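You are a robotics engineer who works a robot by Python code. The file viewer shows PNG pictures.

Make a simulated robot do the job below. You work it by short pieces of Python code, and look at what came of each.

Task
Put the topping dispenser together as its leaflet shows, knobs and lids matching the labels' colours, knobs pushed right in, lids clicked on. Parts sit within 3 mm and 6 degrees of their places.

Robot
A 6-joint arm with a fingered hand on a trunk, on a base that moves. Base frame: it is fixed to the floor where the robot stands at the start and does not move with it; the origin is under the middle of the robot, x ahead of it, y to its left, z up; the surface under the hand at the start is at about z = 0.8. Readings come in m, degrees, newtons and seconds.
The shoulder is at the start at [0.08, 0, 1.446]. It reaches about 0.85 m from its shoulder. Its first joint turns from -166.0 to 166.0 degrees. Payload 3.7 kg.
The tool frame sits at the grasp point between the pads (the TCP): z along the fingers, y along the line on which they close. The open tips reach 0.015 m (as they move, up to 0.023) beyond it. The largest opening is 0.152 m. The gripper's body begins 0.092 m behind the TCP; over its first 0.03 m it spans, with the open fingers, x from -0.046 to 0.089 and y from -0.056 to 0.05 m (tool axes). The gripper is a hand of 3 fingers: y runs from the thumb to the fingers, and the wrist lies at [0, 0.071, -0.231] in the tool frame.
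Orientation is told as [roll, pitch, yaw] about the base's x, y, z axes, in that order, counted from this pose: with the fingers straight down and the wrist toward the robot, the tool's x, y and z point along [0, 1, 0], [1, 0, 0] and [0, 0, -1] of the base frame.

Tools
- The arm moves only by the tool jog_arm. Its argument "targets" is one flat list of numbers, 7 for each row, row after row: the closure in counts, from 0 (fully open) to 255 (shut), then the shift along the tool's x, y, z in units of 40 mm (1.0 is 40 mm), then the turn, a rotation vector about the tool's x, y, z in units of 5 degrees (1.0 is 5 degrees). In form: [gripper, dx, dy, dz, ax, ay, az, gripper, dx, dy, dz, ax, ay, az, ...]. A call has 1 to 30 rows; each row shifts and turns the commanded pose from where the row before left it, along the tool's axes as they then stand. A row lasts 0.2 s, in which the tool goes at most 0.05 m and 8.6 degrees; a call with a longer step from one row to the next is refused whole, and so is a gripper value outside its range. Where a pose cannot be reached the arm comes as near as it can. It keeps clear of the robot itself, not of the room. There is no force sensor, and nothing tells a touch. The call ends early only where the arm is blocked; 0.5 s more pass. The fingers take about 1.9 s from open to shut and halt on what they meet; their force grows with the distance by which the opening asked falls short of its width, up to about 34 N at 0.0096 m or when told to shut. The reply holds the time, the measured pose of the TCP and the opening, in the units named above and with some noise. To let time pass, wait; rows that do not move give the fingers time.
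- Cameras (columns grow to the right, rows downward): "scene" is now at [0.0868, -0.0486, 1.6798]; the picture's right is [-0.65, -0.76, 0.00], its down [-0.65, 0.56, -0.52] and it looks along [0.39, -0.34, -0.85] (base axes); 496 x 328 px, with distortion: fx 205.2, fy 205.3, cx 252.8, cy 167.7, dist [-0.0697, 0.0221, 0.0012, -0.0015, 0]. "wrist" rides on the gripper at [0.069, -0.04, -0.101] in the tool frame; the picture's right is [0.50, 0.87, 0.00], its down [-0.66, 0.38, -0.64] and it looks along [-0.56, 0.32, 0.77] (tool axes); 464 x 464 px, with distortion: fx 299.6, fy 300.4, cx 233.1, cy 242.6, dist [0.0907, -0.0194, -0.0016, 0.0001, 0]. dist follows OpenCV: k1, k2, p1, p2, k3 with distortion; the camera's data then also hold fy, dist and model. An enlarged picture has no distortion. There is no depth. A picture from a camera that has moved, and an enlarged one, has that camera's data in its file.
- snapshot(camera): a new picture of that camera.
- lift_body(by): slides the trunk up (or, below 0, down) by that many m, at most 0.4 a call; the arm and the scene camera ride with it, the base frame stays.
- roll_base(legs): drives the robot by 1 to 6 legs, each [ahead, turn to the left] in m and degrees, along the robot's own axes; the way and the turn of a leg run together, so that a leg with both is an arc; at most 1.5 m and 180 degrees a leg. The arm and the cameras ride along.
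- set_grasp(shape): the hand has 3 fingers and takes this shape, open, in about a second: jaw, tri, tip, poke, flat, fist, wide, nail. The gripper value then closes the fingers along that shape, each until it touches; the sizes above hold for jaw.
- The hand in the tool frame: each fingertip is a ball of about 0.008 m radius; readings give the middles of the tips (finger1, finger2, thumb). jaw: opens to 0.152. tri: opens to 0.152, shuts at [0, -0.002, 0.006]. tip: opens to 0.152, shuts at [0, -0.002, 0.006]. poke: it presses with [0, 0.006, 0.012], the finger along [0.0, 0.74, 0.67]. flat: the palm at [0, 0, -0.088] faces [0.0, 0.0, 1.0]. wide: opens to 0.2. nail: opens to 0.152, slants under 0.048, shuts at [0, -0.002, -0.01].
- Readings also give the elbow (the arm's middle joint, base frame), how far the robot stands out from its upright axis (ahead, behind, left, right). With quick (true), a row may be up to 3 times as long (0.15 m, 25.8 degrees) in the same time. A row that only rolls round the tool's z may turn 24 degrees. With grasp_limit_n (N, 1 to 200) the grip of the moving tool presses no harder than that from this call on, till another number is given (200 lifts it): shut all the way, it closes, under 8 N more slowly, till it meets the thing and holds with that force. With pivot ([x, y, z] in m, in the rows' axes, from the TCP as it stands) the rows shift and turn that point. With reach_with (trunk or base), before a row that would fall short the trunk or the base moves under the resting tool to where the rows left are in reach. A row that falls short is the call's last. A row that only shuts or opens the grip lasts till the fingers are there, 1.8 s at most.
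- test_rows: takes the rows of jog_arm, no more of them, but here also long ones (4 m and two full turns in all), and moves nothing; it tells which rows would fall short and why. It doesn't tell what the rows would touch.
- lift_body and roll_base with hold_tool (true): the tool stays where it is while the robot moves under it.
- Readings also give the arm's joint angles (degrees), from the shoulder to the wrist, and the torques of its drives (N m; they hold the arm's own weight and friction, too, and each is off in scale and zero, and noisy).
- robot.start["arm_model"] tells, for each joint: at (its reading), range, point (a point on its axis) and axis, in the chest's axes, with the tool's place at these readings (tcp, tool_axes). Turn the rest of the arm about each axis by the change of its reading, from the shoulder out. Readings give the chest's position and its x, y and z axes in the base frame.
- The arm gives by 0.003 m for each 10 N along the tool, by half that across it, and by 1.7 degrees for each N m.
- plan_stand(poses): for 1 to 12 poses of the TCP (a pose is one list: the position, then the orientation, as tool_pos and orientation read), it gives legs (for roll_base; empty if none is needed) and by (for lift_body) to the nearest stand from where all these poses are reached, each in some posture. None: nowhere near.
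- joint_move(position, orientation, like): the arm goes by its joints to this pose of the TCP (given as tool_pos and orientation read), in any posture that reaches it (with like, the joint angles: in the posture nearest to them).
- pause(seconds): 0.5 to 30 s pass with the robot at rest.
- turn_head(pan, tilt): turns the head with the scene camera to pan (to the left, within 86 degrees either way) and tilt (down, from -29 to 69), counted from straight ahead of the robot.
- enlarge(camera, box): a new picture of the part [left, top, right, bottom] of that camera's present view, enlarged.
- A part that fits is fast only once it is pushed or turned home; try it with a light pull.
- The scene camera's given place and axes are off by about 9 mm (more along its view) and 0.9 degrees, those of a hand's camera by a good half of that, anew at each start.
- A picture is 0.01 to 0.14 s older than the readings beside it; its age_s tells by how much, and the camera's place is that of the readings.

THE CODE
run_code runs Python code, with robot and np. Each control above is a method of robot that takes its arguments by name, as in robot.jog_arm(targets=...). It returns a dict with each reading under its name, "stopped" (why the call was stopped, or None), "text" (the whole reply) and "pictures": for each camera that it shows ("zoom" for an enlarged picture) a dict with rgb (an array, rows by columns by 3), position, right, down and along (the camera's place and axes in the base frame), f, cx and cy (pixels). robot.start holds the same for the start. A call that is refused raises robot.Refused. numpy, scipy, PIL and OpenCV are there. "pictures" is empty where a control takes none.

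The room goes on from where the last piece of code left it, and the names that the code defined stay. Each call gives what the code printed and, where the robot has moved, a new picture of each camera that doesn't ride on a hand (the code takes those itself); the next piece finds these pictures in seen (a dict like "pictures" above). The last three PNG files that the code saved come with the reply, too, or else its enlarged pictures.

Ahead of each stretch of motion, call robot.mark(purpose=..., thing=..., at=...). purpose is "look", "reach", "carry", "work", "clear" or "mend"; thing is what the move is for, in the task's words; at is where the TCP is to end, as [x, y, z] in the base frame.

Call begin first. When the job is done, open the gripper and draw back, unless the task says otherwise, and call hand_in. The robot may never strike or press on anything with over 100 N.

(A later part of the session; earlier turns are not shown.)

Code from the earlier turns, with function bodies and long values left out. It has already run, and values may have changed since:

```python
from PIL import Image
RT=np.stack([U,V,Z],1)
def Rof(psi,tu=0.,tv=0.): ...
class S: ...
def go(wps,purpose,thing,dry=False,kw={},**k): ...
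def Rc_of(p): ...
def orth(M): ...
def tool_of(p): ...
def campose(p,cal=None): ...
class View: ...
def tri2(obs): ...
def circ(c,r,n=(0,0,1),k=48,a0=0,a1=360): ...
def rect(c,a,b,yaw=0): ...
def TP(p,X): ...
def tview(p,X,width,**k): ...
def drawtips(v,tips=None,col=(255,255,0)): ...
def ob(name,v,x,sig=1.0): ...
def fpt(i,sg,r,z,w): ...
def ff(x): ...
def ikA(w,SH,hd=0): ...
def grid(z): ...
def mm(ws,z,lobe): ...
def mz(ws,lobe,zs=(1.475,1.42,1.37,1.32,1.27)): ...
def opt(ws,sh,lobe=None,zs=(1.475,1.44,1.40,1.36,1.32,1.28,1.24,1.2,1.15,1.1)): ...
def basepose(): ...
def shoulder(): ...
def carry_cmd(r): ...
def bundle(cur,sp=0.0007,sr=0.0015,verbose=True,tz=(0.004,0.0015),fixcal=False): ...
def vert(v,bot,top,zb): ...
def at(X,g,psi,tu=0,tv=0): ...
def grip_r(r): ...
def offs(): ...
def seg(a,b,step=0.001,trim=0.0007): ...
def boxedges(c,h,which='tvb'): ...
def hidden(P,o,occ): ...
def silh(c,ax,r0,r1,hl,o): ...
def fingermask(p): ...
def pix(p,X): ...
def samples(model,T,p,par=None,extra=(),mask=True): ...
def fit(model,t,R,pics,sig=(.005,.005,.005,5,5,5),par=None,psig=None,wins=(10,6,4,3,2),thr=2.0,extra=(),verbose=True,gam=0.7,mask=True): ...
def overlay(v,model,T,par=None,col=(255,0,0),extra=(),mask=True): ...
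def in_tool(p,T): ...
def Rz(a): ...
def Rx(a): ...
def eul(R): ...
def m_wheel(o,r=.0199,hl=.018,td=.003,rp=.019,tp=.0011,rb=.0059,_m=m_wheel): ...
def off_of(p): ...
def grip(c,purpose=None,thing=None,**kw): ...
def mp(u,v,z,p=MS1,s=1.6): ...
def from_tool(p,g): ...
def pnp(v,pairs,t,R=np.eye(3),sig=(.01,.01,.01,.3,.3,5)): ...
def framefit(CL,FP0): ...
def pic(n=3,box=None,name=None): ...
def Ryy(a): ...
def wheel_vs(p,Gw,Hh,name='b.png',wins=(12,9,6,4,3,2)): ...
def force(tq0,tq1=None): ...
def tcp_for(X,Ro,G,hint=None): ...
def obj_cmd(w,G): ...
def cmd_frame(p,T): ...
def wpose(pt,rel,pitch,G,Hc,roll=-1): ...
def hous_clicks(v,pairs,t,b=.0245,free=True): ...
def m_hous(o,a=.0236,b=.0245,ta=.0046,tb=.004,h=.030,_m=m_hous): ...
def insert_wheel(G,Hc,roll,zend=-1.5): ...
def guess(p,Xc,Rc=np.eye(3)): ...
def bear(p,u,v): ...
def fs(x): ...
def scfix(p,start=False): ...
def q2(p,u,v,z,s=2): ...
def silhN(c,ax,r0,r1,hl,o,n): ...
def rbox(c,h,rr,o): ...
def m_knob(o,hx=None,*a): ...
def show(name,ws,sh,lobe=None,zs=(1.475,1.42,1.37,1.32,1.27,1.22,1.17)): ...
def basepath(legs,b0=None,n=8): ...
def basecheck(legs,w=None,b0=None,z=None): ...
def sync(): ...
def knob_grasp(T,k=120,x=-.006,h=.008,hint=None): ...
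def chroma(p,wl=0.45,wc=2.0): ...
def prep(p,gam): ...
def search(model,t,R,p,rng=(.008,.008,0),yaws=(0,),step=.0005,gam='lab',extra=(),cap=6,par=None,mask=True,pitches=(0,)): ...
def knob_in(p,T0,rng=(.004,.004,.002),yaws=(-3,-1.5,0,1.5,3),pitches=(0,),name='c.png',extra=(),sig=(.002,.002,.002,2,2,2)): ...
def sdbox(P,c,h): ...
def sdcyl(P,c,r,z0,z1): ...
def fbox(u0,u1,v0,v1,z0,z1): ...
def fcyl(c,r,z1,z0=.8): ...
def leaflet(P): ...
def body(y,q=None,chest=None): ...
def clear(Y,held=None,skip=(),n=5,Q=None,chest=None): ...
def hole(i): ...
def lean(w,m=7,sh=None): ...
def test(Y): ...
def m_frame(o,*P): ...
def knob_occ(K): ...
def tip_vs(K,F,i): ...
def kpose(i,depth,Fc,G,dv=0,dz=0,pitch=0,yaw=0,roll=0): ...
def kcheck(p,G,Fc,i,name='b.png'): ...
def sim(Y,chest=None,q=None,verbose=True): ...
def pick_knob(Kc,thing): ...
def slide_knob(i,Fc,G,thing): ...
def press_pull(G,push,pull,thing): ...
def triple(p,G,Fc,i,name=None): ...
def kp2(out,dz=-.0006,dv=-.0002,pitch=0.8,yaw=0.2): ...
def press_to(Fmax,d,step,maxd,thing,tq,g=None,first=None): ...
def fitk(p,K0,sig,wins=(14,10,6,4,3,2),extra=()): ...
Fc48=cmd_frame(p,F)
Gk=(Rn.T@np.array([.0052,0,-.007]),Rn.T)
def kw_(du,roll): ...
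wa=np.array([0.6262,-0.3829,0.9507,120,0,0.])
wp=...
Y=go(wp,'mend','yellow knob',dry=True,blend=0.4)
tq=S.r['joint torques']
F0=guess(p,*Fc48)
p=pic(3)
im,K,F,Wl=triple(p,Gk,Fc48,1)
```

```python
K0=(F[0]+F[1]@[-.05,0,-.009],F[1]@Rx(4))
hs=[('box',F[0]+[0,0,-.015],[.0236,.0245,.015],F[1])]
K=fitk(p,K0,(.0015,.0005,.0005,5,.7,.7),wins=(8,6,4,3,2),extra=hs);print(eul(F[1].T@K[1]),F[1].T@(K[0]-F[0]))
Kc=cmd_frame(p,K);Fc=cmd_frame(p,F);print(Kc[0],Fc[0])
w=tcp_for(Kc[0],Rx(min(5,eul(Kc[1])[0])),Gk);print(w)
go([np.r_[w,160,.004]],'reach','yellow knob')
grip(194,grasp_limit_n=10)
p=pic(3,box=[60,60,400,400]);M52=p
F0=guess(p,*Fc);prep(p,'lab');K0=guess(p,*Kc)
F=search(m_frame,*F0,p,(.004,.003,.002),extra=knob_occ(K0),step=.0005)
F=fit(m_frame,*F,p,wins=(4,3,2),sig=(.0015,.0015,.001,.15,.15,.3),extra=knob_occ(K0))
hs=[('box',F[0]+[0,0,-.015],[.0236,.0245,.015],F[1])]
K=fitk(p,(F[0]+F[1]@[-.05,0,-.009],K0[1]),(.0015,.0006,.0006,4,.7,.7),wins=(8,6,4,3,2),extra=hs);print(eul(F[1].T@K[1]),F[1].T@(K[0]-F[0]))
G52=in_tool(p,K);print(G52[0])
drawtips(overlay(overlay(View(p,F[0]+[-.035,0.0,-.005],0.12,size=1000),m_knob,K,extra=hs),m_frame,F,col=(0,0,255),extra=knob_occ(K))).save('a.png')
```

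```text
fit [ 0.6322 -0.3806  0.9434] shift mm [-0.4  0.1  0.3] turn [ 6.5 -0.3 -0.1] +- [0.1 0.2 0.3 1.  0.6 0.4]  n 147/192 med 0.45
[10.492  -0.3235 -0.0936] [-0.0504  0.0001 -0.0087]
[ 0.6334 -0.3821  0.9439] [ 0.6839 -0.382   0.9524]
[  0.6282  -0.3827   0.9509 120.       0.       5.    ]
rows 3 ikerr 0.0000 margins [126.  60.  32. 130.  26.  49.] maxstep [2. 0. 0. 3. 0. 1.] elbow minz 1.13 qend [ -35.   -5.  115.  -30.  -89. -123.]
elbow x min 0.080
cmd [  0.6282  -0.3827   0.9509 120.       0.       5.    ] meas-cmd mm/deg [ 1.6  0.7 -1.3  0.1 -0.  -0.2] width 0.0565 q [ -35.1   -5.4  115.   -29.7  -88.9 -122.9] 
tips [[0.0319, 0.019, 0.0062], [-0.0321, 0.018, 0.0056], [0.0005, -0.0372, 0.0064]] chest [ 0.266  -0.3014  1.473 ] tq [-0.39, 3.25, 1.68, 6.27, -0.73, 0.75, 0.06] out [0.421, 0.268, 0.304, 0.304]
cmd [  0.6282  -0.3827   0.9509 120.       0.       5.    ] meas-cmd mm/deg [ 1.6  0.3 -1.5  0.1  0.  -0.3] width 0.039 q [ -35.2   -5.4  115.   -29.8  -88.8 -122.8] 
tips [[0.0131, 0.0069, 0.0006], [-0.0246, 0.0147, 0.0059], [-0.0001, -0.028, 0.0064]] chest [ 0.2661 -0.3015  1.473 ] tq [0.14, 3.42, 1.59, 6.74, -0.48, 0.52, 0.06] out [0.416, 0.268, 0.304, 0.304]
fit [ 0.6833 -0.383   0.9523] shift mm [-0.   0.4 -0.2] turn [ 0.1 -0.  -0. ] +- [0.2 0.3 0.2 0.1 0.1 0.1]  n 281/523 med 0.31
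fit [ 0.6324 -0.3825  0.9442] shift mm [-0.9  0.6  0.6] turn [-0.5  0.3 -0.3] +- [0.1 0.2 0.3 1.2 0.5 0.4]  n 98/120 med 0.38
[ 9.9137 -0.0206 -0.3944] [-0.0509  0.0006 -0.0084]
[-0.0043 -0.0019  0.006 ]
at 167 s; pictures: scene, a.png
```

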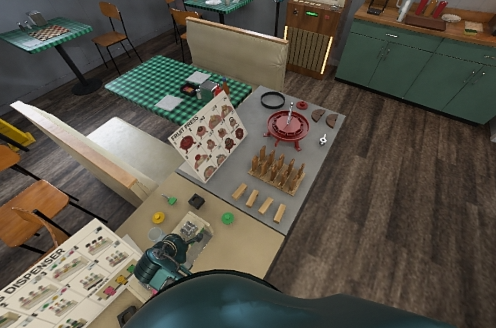

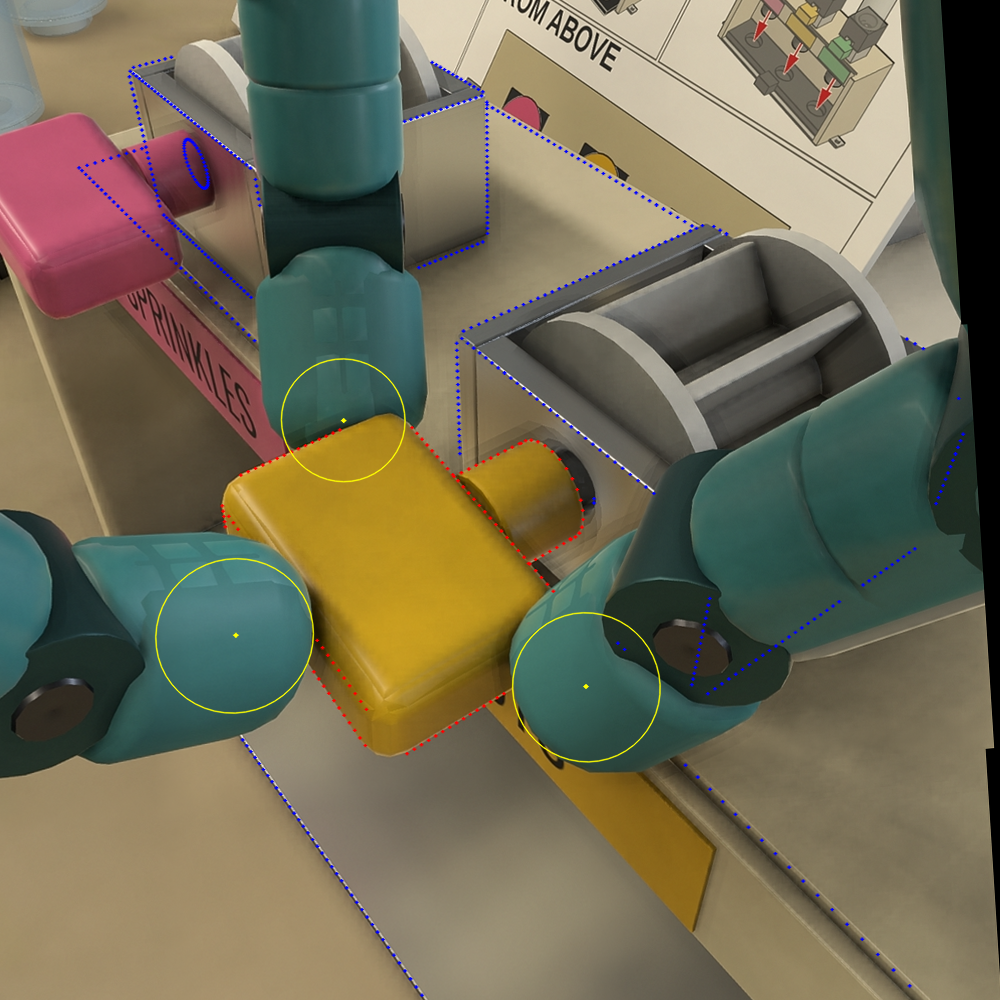

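```python
Fc=cmd_frame(p,F);print(Fc[0],eul(Fc[1]))
tq=S.r['joint torques']
t,R=obj_cmd(S.w,G52);print(t,eul(R))
wp=[np.r_[tcp_for(t+[-.02,0,0],Rx(3),G52),194,.008],np.r_[tcp_for(t+[-.04,0,0],Rx(0),G52),194,.012],np.r_[tcp_for(t+[-.060,0,0],Rx(0),G52),194,.012]]
go(wp,'mend','yellow knob',blend=0.4);print(force(tq))
p=pic(4,box=[60,60,400,400]);M53=p
K,F=kcheck(p,G52,Fc,1)
View(p,K[0]+K[1]@[.055,0,0],0.07,size=1100,gamma=0.8).save('a.png')
```

```text
[ 0.6839 -0.3821  0.9532] [0.0296 0.2388 0.1513]
[ 0.6329 -0.3817  0.945 ] [ 9.9417  0.2184 -0.2432]
rows 7 ikerr 0.0000 margins [117.  51.  25. 121.  23.  50.] maxstep [3. 2. 2. 3. 1. 2.] elbow minz 1.13 qend [ -47.  -15.  122.  -43.  -92. -115.]
elbow x min 0.041
cmd [  0.5682  -0.3817   0.951  120.2698   0.1966  -4.9417] meas-cmd mm/deg [ 2.2  1.2  1.7  0.1 -0.2  0.2] width 0.0385 q [ -46.4  -14.8  121.7  -42.3  -91.9 -116. ] 
tips [[0.0142, 0.0077, 0.0023], [-0.0257, 0.0153, 0.0064], [-0.0001, -0.028, 0.0064]] chest [ 0.2661 -0.3012  1.473 ] tq [-0.27, 0.63, 1.85, 5.68, -0.78, 0.34, 0.06] out [0.364, 0.268, 0.304, 0.304]
[0.3 1.6 4.8]
fit [ 0.5732 -0.3817  0.9458] shift mm [-0.2 -0.2  0.5] turn [-0.6  0.9  0.6] +- [0.1 0.1 0.2 0.6 0.2 0.1]  n 199/230 med 0.28
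rpy [-0.5637 -0.7857 -1.3615] in hand [-0.0045 -0.0015  0.0063]
fit [ 0.6834 -0.3828  0.9543] shift mm [-0.8 -0.3  0.7] turn [-0.  -0.1  0.2] +- [0.4 0.3 0.3 0.1 0.1 0.1]  n 144/466 med 0.38
tip - hole (mm) [-11.36  -0.53   1.18] rel rpy [-0.66 -1.31 -1.71]
collar - face [-62.72   1.    -0.  ]
at 169 s; pictures: scene, b.png, a.png
```

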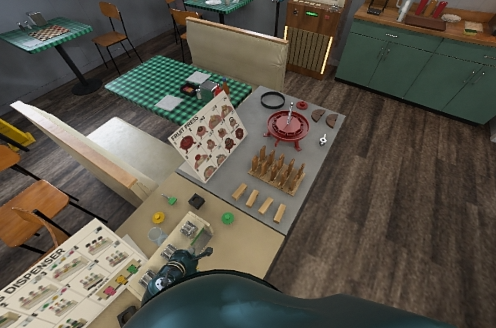

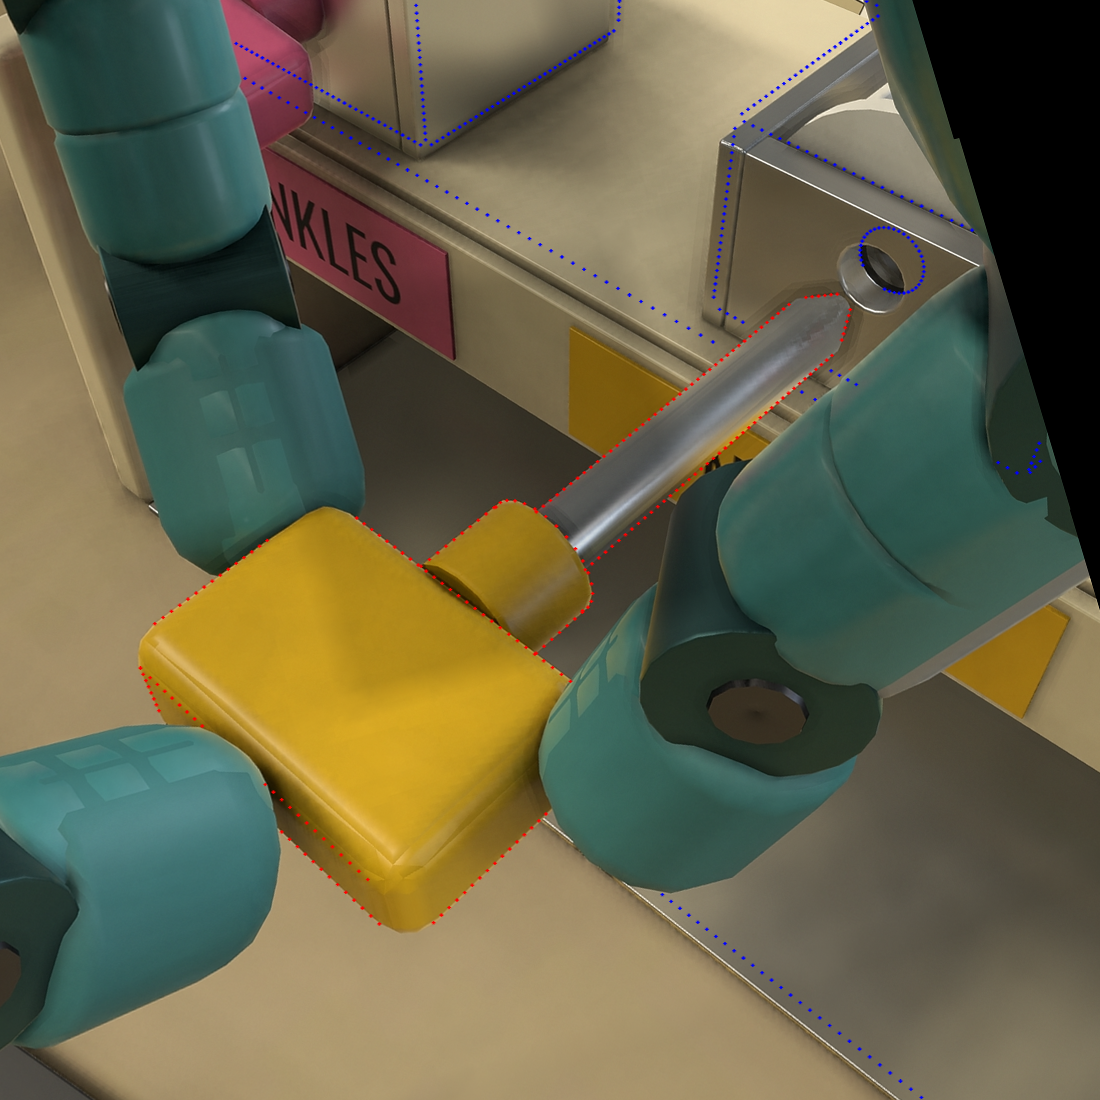

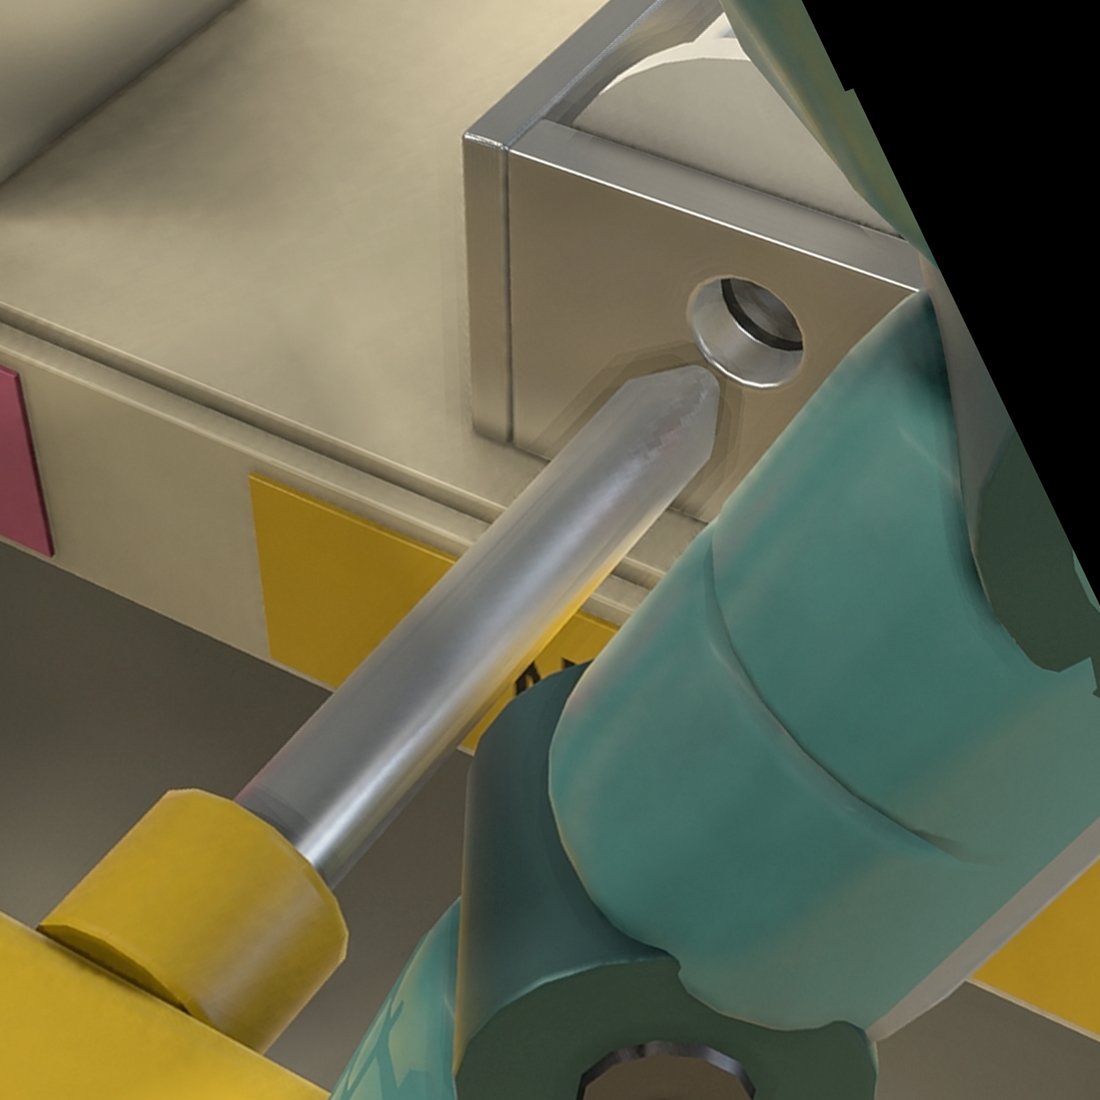

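```python
def fitF(p,Fc,occ,rng=(.006,.003,.004)):
    prep(p,'lab');F0=guess(p,*Fc)
    F=search(m_frame,*F0,p,rng,extra=occ,step=.0005)
    return fit(m_frame,*F,p,wins=(5,4,3,2),sig=(.0015,.0015,.001,.15,.15,.3),extra=occ)
F=fitF(p,Fc,knob_occ(K));tip_vs(K,F,1)
overlay(overlay(View(p,K[0]+K[1]@[.055,0.02,0],0.15,size=1000),m_knob,K),m_frame,F,col=(0,0,255),extra=knob_occ(K)).save('b.png')
G53=in_tool(p,K);Fc53=cmd_frame(p,F);print(Fc53[0],Fc[0],kpose(1,-.004,Fc53,G53),S.w)
```

```text
fit [ 0.6823 -0.3814  0.9509] shift mm [0.1 0.1 0.3] turn [-0.   0.   0.2] +- [0.2 0.2 0.2 0.1 0.1 0.1]  n 286/478 med 0.38
tip - hole (mm) [-10.27  -1.88   4.5 ] rel rpy [-0.67 -1.42 -1.71]
[ 0.682  -0.381   0.9505] [ 0.6839 -0.3821  0.9532] [  0.5746  -0.3822   0.9484 122.0421  -1.0787  -4.2626] [  0.5682  -0.3817   0.951  120.2698   0.1966  -4.9417]
at 169 s; pictures: b.png
```

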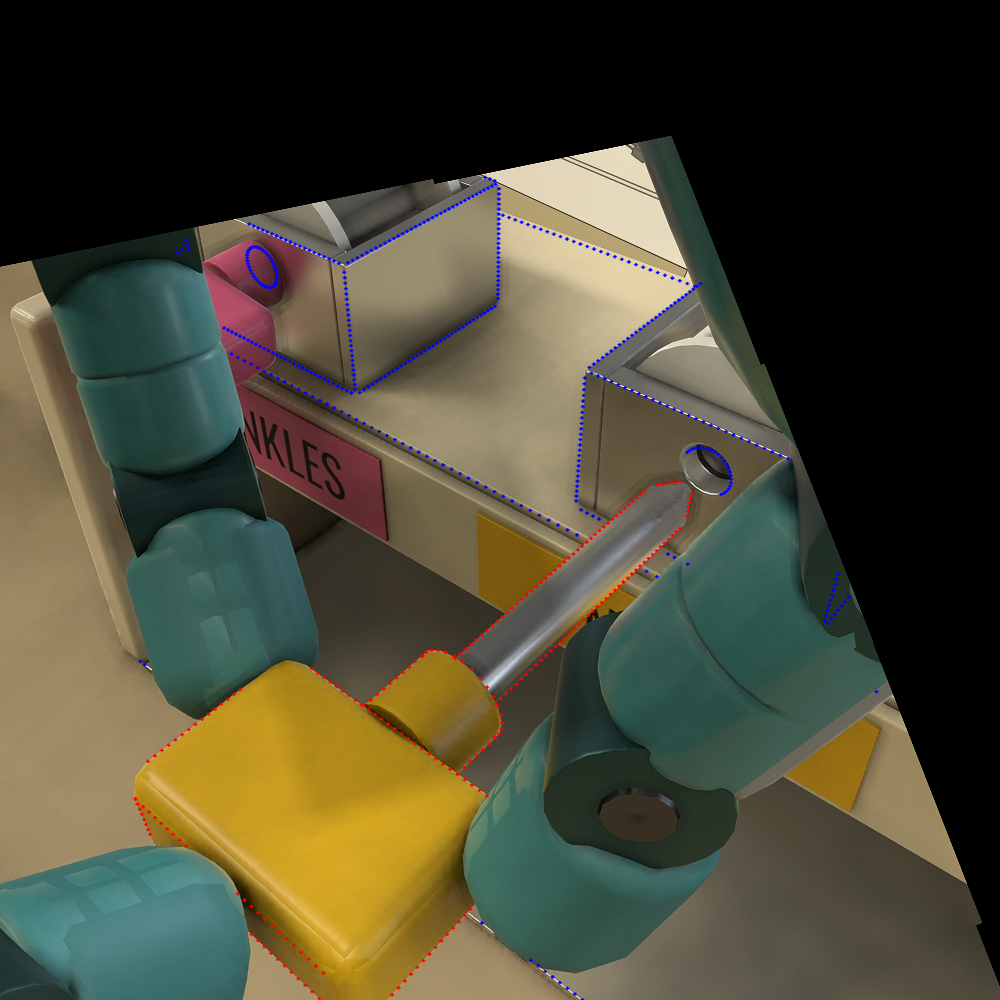

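```python
Fc=(np.array([0.6835,-0.3813,0.9515]),Fc53[1])
go([np.r_[kpose(1,-.003,Fc,G53),194,.005]],'carry','yellow knob',wmax=1)
p=pic(3,box=[40,40,400,400]);M54=p
K=knob_in(p,from_tool(p,G53),rng=(.001,.001,.001),yaws=(-1,0,1),name=None,sig=(.002,.001,.001,1,1,1))
F=fitF(p,Fc,knob_occ(K));tip_vs(K,F,1)
overlay(overlay(View(p,K[0]+K[1]@[.055,0.01,0],0.12,size=900),m_knob,K),m_frame,F,col=(0,0,255),extra=knob_occ(K)).save('b.png')
G54=in_tool(p,K);Fc54=cmd_frame(p,F);print(Fc54[0])
```

```text
rows 5 ikerr 0.0000 margins [118.  51.  25. 122.  24.  53.] maxstep [1. 1. 1. 1. 0. 1.] elbow minz 1.13 qend [ -45.  -13.  120.  -41.  -91. -119.]
elbow x min 0.041
cmd [  0.5771  -0.3825   0.9494 122.0421  -1.0787  -4.2626] meas-cmd mm/deg [ 0.4  1.   0.1 -0.5  0.3  0. ] width 0.0385 q [ -44.7  -13.3  120.2  -40.8  -90.7 -118.5] 
tips [[0.0142, 0.0077, 0.0023], [-0.0257, 0.0153, 0.0064], [-0.0001, -0.028, 0.0064]] chest [ 0.2659 -0.3014  1.473 ] tq [0.26, 1.91, 1.93, 6.16, -0.91, 0.43, 0.06] out [0.373, 0.268, 0.304, 0.304]
fit [ 0.5809 -0.383   0.9438] shift mm [-0.4 -0.3  1. ] turn [-0.2  0.6 -0.1] +- [0.1 0.2 0.3 0.7 0.3 0.2]  n 198/221 med 0.28
rpy [-0.2907  0.7243 -0.1054] in hand [-0.0046 -0.0015  0.0063]
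fit [ 0.6812 -0.3824  0.9535] shift mm [0.  0.2 0.3] turn [-0.1  0.1  0. ] +- [0.2 0.2 0.2 0.1 0.1 0.1]  n 363/487 med 0.37
tip - hole (mm) [-1.48 -0.69 -1.65] rel rpy [-0.08  0.55 -0.1 ]
[ 0.682  -0.3806  0.9523]
at 170 s; pictures: scene, b.png
```

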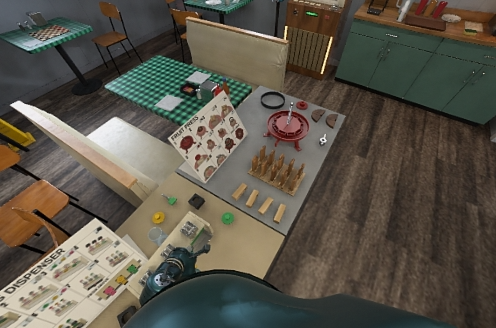

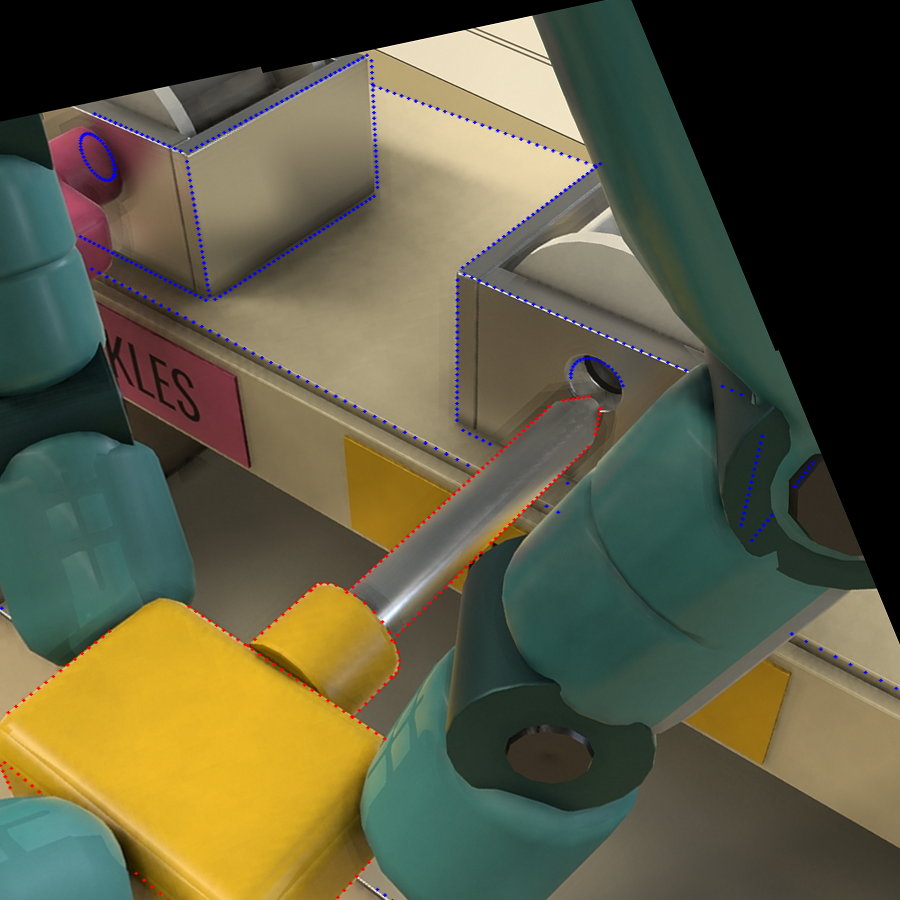

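```python
Fc=(np.array([0.683,-0.381,0.9523]),Fc54[1])
tq=S.r['joint torques']
go([np.r_[kpose(1,-.001,Fc,G54),194,.003],np.r_[kpose(1,.012,Fc,G54,dz=-.0002),194,.005],np.r_[kpose(1,.030,Fc,G54,dz=-.0003),194,.007],np.r_[kpose(1,.047,Fc,G54,dz=-.0003),194,.005]],'carry','yellow knob',blend=0.4,wmax=1);print('F',force(tq))
p=pic(3,box=[60,60,400,400]);M55=p
im,K,F,Wl=triple(p,G54,Fc,1)
Image.fromarray(np.asarray(im)).save('b.png');print(in_tool(p,K)[0],G54[0])
```

```text
rows 10 ikerr 0.0000 margins [119.  53.  27. 123.  25.  51.] maxstep [0. 1. 1. 0. 0. 0.] elbow minz 1.13 qend [ -43.   -6.  113.  -40.  -90. -121.]
elbow x min 0.048
cmd [  0.6265  -0.382    0.9497 122.1245  -0.5276  -4.1811] meas-cmd mm/deg [ 0.   2.2 -1.   0.  -0.3 -0.2] width 0.0358 q [ -43.2   -5.3  112.7  -40.3  -89.9 -120.2] 
tips [[0.016, 0.0087, 0.0047], [-0.0242, 0.0139, 0.0064], [-0.0002, -0.0266, 0.0067]] chest [ 0.2657 -0.301   1.4723] tq [-0.23, 3.77, 2.02, 6.16, -0.17, 1.14, 0.16] out [0.41, 0.268, 0.304, 0.304]
F [-2.  -1.5  0.1]
collar [-7.5 -0.2  0.4] rpy [-0.4 -1.   1.3] wheel [-0.7  1.   1. ] [-0.1  0.2  0.1]
[-0.0035 -0.0017  0.0062] [-0.0046 -0.0015  0.0063]
at 173 s; pictures: scene, b.png
```

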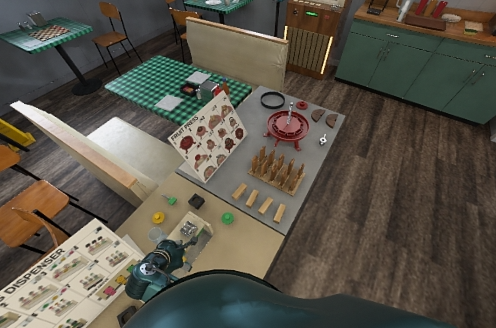

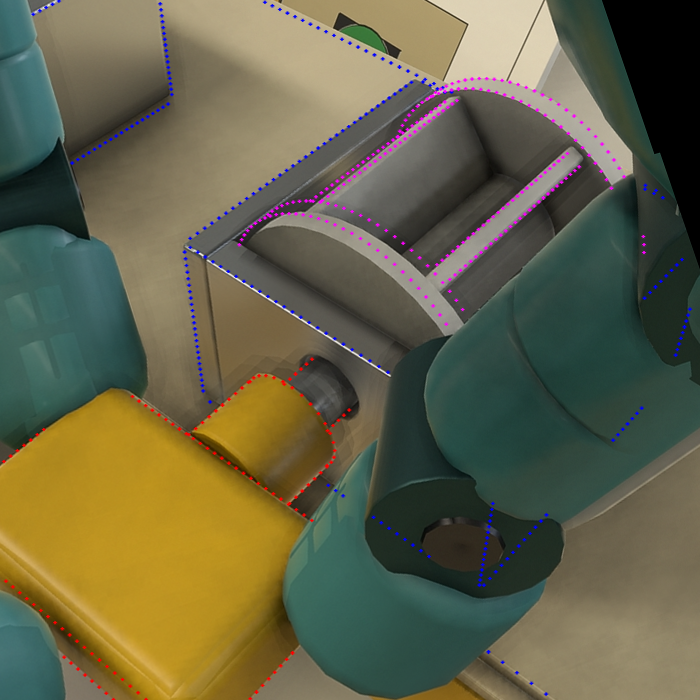

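```python
t,R=obj_cmd(S.w,G54);col=t+R@[.0238,0,0]
def kp2(du,dz=0,dv=0.0002,pitch=0.6,yaw=-1.2):
    R2=R@Rz(yaw)@Ryy(pitch);c=col+np.array([du,dv,dz])
    return tcp_for(c-R2@[.0238,0,0],R2,G54)
go([np.r_[kp2(.001),194,.002],np.r_[kp2(.0105),194,.002]],'work','yellow knob',blend=0.3,wmax=0.6);print('F',force(tq))
p=pic(3,box=[60,60,400,400]);M56=p
im,K,F,Wl=triple(p,in_tool(M55,K),Fc,1)
Image.fromarray(np.asarray(im)).save('b.png');print(in_tool(p,K)[0],G54[0])
```

```text
rows 8 ikerr 0.0000 margins [121.  61.  34. 124.  24.  51.] maxstep [0. 0. 0. 0. 1. 0.] elbow minz 1.13 qend [ -43.   -3.  111.  -40.  -91. -120.]
elbow x min 0.081
cmd [  0.6371  -0.3812   0.95   120.9453  -1.212   -4.1681] meas-cmd mm/deg [ 1.4  1.  -0.3  0.2  0.2  0.2] width 0.0367 q [ -42.6   -3.1  110.6  -40.   -90.3 -120. ] 
tips [[0.0195, 0.0107, 0.0049], [-0.0212, 0.0118, 0.004], [-0.0002, -0.0227, 0.0049]] chest [ 0.265  -0.2991  1.4734] tq [-0.12, 4.12, 1.59, 6.01, -0.9, 0.59, -0.01] out [0.419, 0.268, 0.304, 0.304]
F [-0.4 -0.1 -2.1]
collar [ 2.9  2.  -1.7] rpy [-0.1  0.1  0.7] wheel [ 0.1  0.5 -0.7] [ 0.2 -0.5 -0.3]
[-0.0015 -0.      0.007 ] [-0.0046 -0.0015  0.0063]
at 175 s; pictures: scene, b.png
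```

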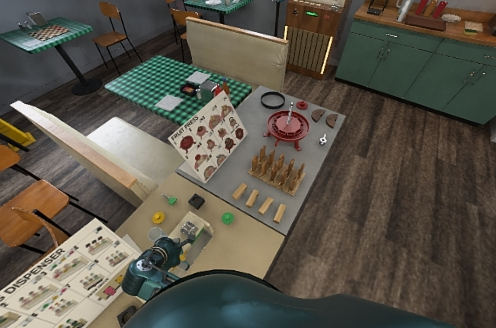

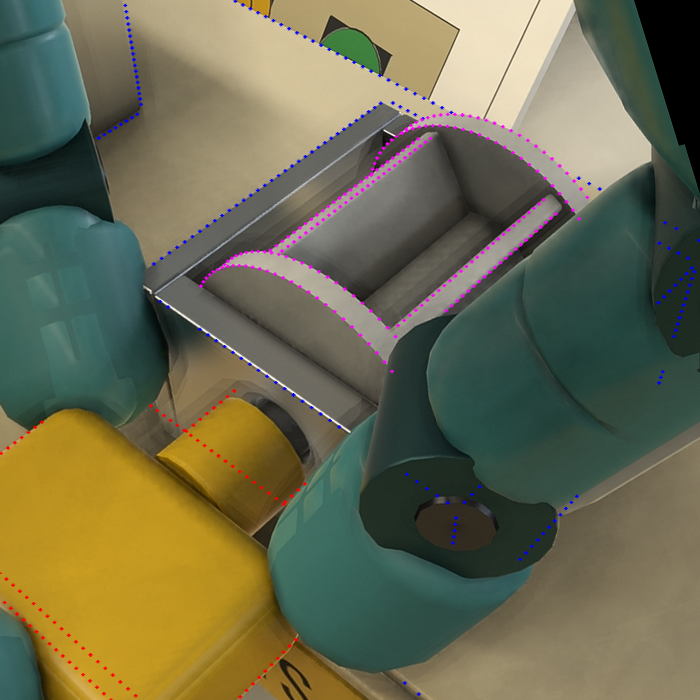

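```python
wb=S.w.copy()
w0=np.array([0.588,-0.3818,0.9522,120,0,0])
go([np.r_[wb+[-.002,0,0,0,0,0],175,.002],np.r_[wb+[-.005,0,0,0,0,0],162,.002]],'clear','yellow knob',blend=0.3,kw=dict(grasp_limit_n=200))
print(S.tips)
if min(np.hypot(*np.array(S.tips)[:,:2].T))>.031:
    go([np.r_[w0,162,.02]],'reach','yellow knob',blend=0.3)
    p=pic(2,box=[60,60,400,400]);M57=p
    F=fitF(p,Fc,());K=fitk(p,(F[0]+F[1]@[-.052,0,-.009],F[1]),(.003,.0006,.0006,4,.7,.7),wins=(12,8,6,4,3,2));print(eul(F[1].T@K[1]),F[1].T@(K[0]-F[0]),cmd_frame(p,K)[0])
    drawtips(overlay(overlay(View(p,F[0]+[-.045,0.0,-.005],0.12,size=900),m_knob,K),m_frame,F,col=(0,0,255),extra=knob_occ(K))).save('a.png')
```

```text
rows 4 ikerr 0.0000 margins [122.  62.  36. 124.  25.  52.] maxstep [0. 0. 0. 0. 0. 0.] elbow minz 1.13 qend [ -42.   -4.  111.  -40.  -90. -120.]
elbow x min 0.089
cmd [  0.6321  -0.3812   0.95   120.9453  -1.212   -4.1681] meas-cmd mm/deg [ 1.1  1.7  0.3 -0.2 -0.1  0.1] width 0.0548 q [ -43.    -3.9  111.3  -40.3  -90.8 -119.7] 
tips [[0.0303, 0.0181, 0.0054], [-0.0312, 0.0176, 0.0063], [0.0006, -0.0363, 0.006]] chest [ 0.2651 -0.2989  1.4735] tq [0.2, 3.65, 1.8, 6.31, -0.82, 0.52, 0.02] out [0.42, 0.268, 0.304, 0.304]
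[[ 0.0303  0.0181  0.0054]
 [-0.0312  0.0176  0.0063]
 [ 0.0006 -0.0363  0.006 ]]
rows 3 ikerr 0.0000 margins [122.  54.  26. 125.  25.  52.] maxstep [1. 3. 4. 2. 0. 0.] elbow minz 1.13 qend [ -40.  -12.  121.  -36.  -90. -120.]
elbow x min 0.052
cmd [  0.588   -0.3818   0.9522 120.       0.       0.    ] meas-cmd mm/deg [ 0.4  0.3 -0.8 -0.  -0.   0.2] width 0.0555 q [ -40.3  -12.   120.4  -35.9  -90.  -119.5] 
tips [[0.0303, 0.0181, 0.0054], [-0.0312, 0.0176, 0.0063], [0.0006, -0.0363, 0.006]] chest [ 0.2652 -0.299   1.4735] tq [0.66, 2.65, 1.47, 6.14, -0.71, 0.43, -0.05] out [0.386, 0.268, 0.304, 0.304]
fit [ 0.6825 -0.3818  0.9524] shift mm [ 0.3  0.3 -0.3] turn [-0.1  0.1 -0.1] +- [0.3 0.3 0.3 0.1 0.1 0.1]  n 325/504 med 0.24
fit [ 0.6306 -0.3819  0.9436] shift mm [ 0.2  0.  -0.3] turn [-0.4  0.6 -0.4] +- [0.3 0.4 0.4 1.1 0.5 0.5]  n 93/188 med 0.54
[-0.352   0.5785 -0.4448] [-0.0518  0.     -0.0093] [ 0.6315 -0.3819  0.9451]
at 177 s; pictures: scene, a.png
```

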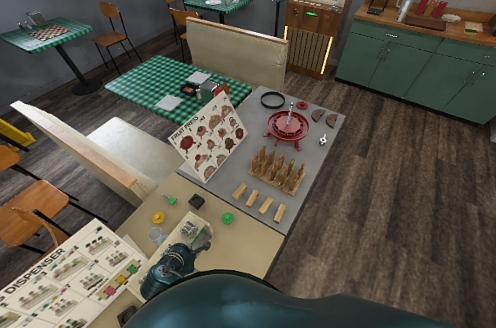

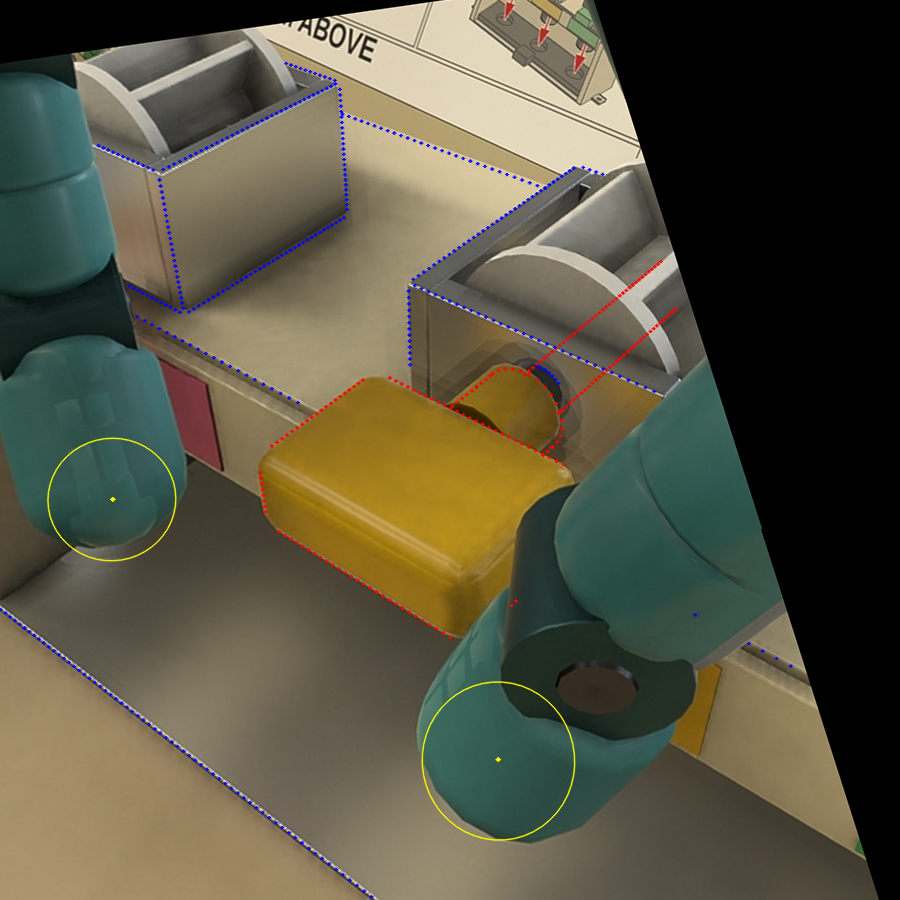

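```python
grip(255,'work','yellow knob')
tq=S.r['joint torques']
go([np.r_[w0+[.015,0,0,0,0,0],255,.012],np.r_[w0+[.0305,0,0,0,0,0],255,.003]],'work','yellow knob',blend=0.3);print(force(tq))
M58=pic(2,box=[60,60,400,400])
go([np.r_[w0+[.003,0,-.001,0,0,0],255,.012]],'work','yellow knob',blend=0.3)
grip(158,'reach','yellow knob')
p=pic(3,box=[60,60,400,400]);M59=p
F=fitF(p,Fc,());K=fitk(p,(F[0]+F[1]@[-.048,0,-.009],F[1]),(.003,.0006,.0006,6,.7,.7),wins=(12,8,6,4,3,2));print(eul(F[1].T@K[1]),F[1].T@(K[0]-F[0]),cmd_frame(p,K)[0])
drawtips(overlay(overlay(View(p,F[0]+[-.045,0.0,-.005],0.12,size=900),m_knob,K),m_frame,F,col=(0,0,255),extra=knob_occ(K))).save('a.png')
```

```text
cmd [  0.588   -0.3818   0.9522 120.       0.       0.    ] meas-cmd mm/deg [ 0.1  0.3 -0.8 -0.  -0.   0.2] width 0.0 q [ -40.3  -12.   120.4  -35.9  -90.1 -119.6] 
tips [[0.006, 0.0034, 0.0073], [-0.0068, 0.004, 0.0076], [0.0, -0.0082, 0.0079]] chest [ 0.2652 -0.299   1.4735] tq [0.05, 2.41, 1.55, 6.22, -0.68, 0.47, 0.03] out [0.366, 0.268, 0.304, 0.304]
rows 8 ikerr 0.0000 margins [124.  55.  27. 128.  25.  51.] maxstep [0. 1. 1. 0. 0. 0.] elbow minz 1.13 qend [ -39.   -7.  116.  -36.  -90. -121.]
elbow x min 0.052
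cmd [  0.6185  -0.3818   0.9522 120.       0.       0.    ] meas-cmd mm/deg [-6.5  1.5  1.7  0.1 -0.5  0.1] width 0.0 q [ -39.7   -7.   116.2  -35.7  -90.8 -120.9] 
tips [[0.0047, 0.002, 0.0055], [-0.0036, 0.0023, 0.0056], [0.0002, -0.004, 0.0046]] chest [ 0.2618 -0.301   1.4734] tq [0.19, 8.14, 1.78, 6.45, -0.56, 3.91, 0.83] out [0.386, 0.268, 0.304, 0.304]
[-14.    3.4   6.6]
rows 3 ikerr 0.0000 margins [124.  55.  28. 128.  25.  52.] maxstep [0. 2. 2. 0. 0. 0.] elbow minz 1.13 qend [ -40.  -11.  119.  -36.  -90. -120.]
elbow x min 0.056
cmd [  0.591   -0.3818   0.9512 120.       0.       0.    ] meas-cmd mm/deg [ 2.3  1.7  0.1 -0.   0.   0.1] width 0.0 q [ -40.4  -11.3  119.8  -35.9  -90.1 -119.6] 
tips [[0.0047, 0.002, 0.0055], [-0.0036, 0.0023, 0.0056], [0.0002, -0.004, 0.0046]] chest [ 0.2666 -0.3009  1.4738] tq [0.41, 2.73, 1.53, 5.57, -0.71, 0.49, -0.01] out [0.369, 0.268, 0.304, 0.304]
cmd [  0.591   -0.3818   0.9512 120.       0.       0.    ] meas-cmd mm/deg [ 2.3  1.7  0.1 -0.   0.   0.1] width 0.0575 q [ -40.4  -11.2  119.8  -35.9  -90.2 -119.6] 
tips [[0.0317, 0.0184, 0.0059], [-0.032, 0.0173, 0.0058], [0.0005, -0.0369, 0.0059]] chest [ 0.2663 -0.3008  1.4738] tq [-0.42, 2.15, 1.81, 5.95, -0.69, 0.65, 0.02] out [0.389, 0.268, 0.304, 0.304]
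fit [ 0.6841 -0.3819  0.9517] shift mm [0.2 0.  0.2] turn [-0.   0.1 -0.1] +- [0.2 0.2 0.3 0.1 0.1 0.1]  n 331/505 med 0.28
fit [ 0.6351 -0.382   0.943 ] shift mm [-0.9  0.  -0.2] turn [-8.   0.6 -0.4] +- [0.2 0.3 0.3 0.8 0.4 0.4]  n 90/193 med 0.36
[-8.0424  0.6051 -0.5426] [-0.0489  0.     -0.0092] [ 0.6337 -0.3821  0.9436]
at 184 s; pictures: scene, a.png
```

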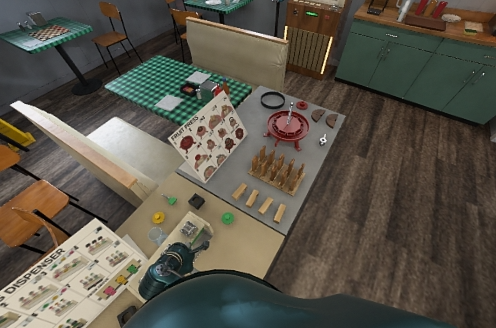

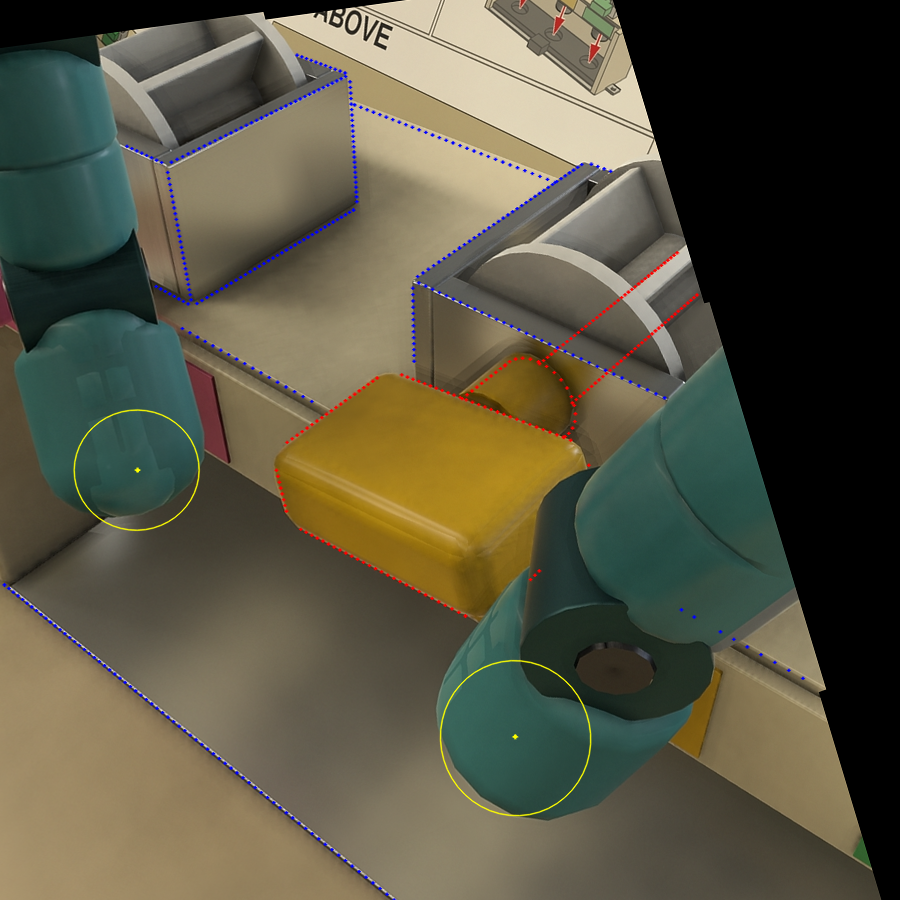

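```python
Rn=RT.T@Rof(120,0,0);Gk=(Rn.T@np.array([.007,0,-.007]),Rn.T)
Kc=(np.array([0.6355,-0.3815,0.9440]),Rx(-7))
w=tcp_for(Kc[0],Kc[1],Gk);print(w)
wp=[np.r_[w+[-.018,0,0,0,0,0],156,.015],np.r_[w,158,.008]]
Y=go(wp,'reach','yellow knob',dry=True,blend=.4);clear(Y,skip=('k1',))
go(wp,'reach','yellow knob',blend=.4)
p=pic(2,box=[60,60,400,400]);M60=p
def kmeas(p,i,roll,name=None,du=-.048):
    F0=guess(p,*Fc);K0=(F0[0]+[du,.105*(1-i),-.009],F0[1]@Rx(roll))
    F=fitF(p,Fc,knob_occ(K0));hc=F[0]+F[1]@[0,.105*(1-i),0];hs=[('box',hc+[0,0,-.015],[.0236,.0245,.015],F[1])]
    K=fitk(p,(hc+F[1]@[du,0,-.009],F[1]@Rx(roll)),(.003,.0005,.0005,6,.7,.7),wins=(12,8,6,4,3,2),extra=hs)
    print('roll..',eul(F[1].T@K[1]).round(1),'collar',((F[1].T@(K[0]-hc)+[.0474,0,.009])*1e3).round(1),'in hand',(Rn@in_tool(p,K)[0]*1e3).round(1))
    v=View(p,hc+[-.035,0.0,-.007],0.08,size=700);im=np.asarray(overlay(v,m_knob,K,extra=hs).im)
    if name: Image.fromarray(im).save(name)
    return K,F,im
K,F,im=kmeas(p,1,-8,'a.png')
```

```text
[  0.6285  -0.3806   0.9509 120.      -0.      -7.    ]
rows 5 ikerr 0.0000 margins [118.  56.  29. 120.  23.  54.] maxstep [3. 2. 3. 5. 1. 2.] elbow minz 1.13 qend [ -46.   -5.  112.  -44.  -91. -117.]
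elbow x min 0.053
clear: ['h1/finger 3@5', 'top/finger 10@5', 'h0/finger 15@5', 'k0/finger 27@3', 'h2/finger 28@5']
rows 5 ikerr 0.0000 margins [118.  56.  29. 120.  23.  54.] maxstep [3. 2. 3. 5. 1. 2.] elbow minz 1.13 qend [ -46.   -5.  112.  -44.  -91. -117.]
elbow x min 0.053
cmd [  0.6285  -0.3806   0.9509 120.      -0.      -7.    ] meas-cmd mm/deg [ 2.1  2.6  1.7 -0.1 -0.2  0.2] width 0.0592 q [ -45.8   -4.6  111.6  -44.1  -91.8 -117. ] 
tips [[0.0325, 0.0189, 0.006], [-0.0319, 0.0188, 0.006], [0.0011, -0.0383, 0.0062]] chest [ 0.2666 -0.3006  1.4738] tq [0.78, 4.4, 2.24, 6.61, -0.73, 0.35, 0.02] out [0.416, 0.268, 0.304, 0.304]
fit [ 0.6823 -0.381   0.9529] shift mm [-0.2 -0.2  0.2] turn [-0.1 -0.1 -0.3] +- [0.1 0.2 0.2 0.1 0.1 0.1]  n 418/581 med 0.40
fit [ 0.6338 -0.3804  0.9442] shift mm [-0.5  0.7 -0. ] turn [-1.2 -0.3 -0. ] +- [0.2 0.2 0.4 1.2 0.6 0.4]  n 117/172 med 0.53
roll.. [-9.2 -0.3 -0. ] collar [-1.1  0.7 -0. ] in hand [ 5.8 -1.6 -7.6]
at 186 s; pictures: scene, a.png
```

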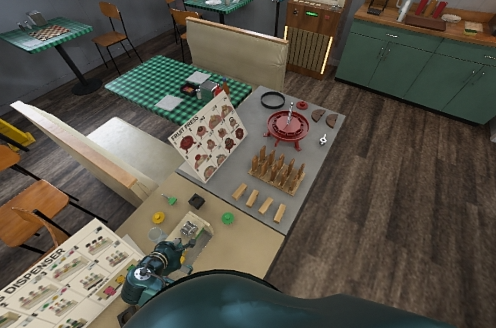

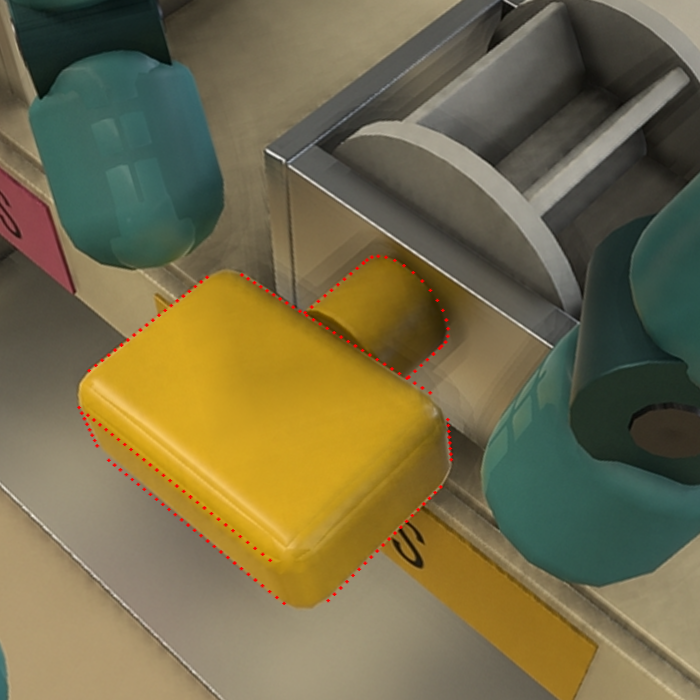

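```python
w=S.w+[-.0015,-.0008,-.0007,0,0,0]
go([np.r_[w,178,.002]],'reach','yellow knob')
grip(194,grasp_limit_n=10)
tq=S.r['joint torques']
a=pic(2,box=[60,60,400,400]);K,F,im0=kmeas(a,1,-8);G61=in_tool(a,K)
go([np.r_[w+[-.003,0,0,0,0,0],194,.001]],'work','yellow knob');print(force(tq))
p=pic(2,box=[60,60,400,400]);K,F,im=kmeas(p,1,-8);M61=a;M62=p
Image.fromarray(np.hstack([im0,im])).save('a.png')
```

```text
rows 3 ikerr 0.0000 margins [119.  61.  35. 120.  24.  55.] maxstep [0. 0. 0. 0. 0. 0.] elbow minz 1.13 qend [ -45.   -5.  112.  -44.  -91. -117.]
elbow x min 0.082
cmd [  0.627   -0.3814   0.9502 120.      -0.      -7.    ] meas-cmd mm/deg [ 1.3  1.  -1.  -0.1 -0.2  0.2] width 0.0456 q [ -45.5   -4.9  111.5  -44.   -91.2 -116.9] 
tips [[0.0206, 0.0119, 0.0052], [-0.0256, 0.0131, 0.005], [0.0, -0.0299, 0.0049]] chest [ 0.2665 -0.3008  1.4738] tq [0.02, 4.24, 1.97, 6.31, -0.91, 0.52, -0.04] out [0.413, 0.268, 0.304, 0.304]
cmd [  0.627   -0.3814   0.9502 120.      -0.      -7.    ] meas-cmd mm/deg [ 1.3  0.9 -0.9 -0.1 -0.2  0.2] width 0.0397 q [ -45.5   -4.9  111.5  -44.   -91.2 -116.9] 
tips [[0.0122, 0.0061, 0.0021], [-0.0241, 0.0137, 0.0048], [0.0003, -0.0283, 0.0069]] chest [ 0.2665 -0.3009  1.4738] tq [0.14, 3.67, 1.87, 6.21, -0.76, 0.44, -0.04] out [0.412, 0.268, 0.304, 0.304]
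fit [ 0.6816 -0.3817  0.9525] shift mm [ 0.  -0.1  0.1] turn [ 0.1 -0.1 -0.2] +- [0.1 0.2 0.2 0.1 0.1 0.1]  n 322/531 med 0.49
fit [ 0.6316 -0.3823  0.9435] shift mm [-1.9 -0.5 -0.3] turn [-3.8 -0.1 -0. ] +- [0.2 0.3 0.4 1.8 0.6 0.6]  n 60/111 med 0.43
roll.. [-11.8  -0.1  -0.1] collar [-2.5 -0.5 -0.3] in hand [ 5.6 -0.4 -6.5]
rows 5 ikerr 0.0000 margins [118.  60.  35. 120.  24.  55.] maxstep [0. 0. 0. 0. 0. 0.] elbow minz 1.13 qend [ -46.   -6.  112.  -44.  -91. -117.]
elbow x min 0.080
cmd [  0.624   -0.3814   0.9502 120.      -0.      -7.    ] meas-cmd mm/deg [ 1.6  0.5 -1.2 -0.1 -0.2  0.2] width 0.0395 q [ -45.7   -5.3  111.9  -44.1  -91.4 -116.8] 
tips [[0.0122, 0.0061, 0.0021], [-0.0239, 0.0137, 0.0064], [0.0003, -0.0283, 0.0069]] chest [ 0.2664 -0.3008  1.4738] tq [0.34, 3.49, 1.84, 6.05, -0.84, 0.52, -0.01] out [0.409, 0.268, 0.304, 0.304]
[-0.6  0.7  1.1]
fit [ 0.6833 -0.3829  0.9523] shift mm [-0.1  0.1 -0.2] turn [ 0.  -0.1 -0.1] +- [0.2 0.2 0.3 0.1 0.1 0.1]  n 319/504 med 0.37
fit [ 0.6352 -0.3833  0.9435] shift mm [-0.  -0.3 -0.2] turn [-3.7 -0.1  0.1] +- [0.3 0.3 0.5 2.5 0.7 0.6]  n 27/103 med 0.61
roll.. [-11.7  -0.1   0. ] collar [-0.6 -0.3 -0.2] in hand [ 9.9 -1.2 -5.8]
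at 190 s; pictures: scene, a.png
```

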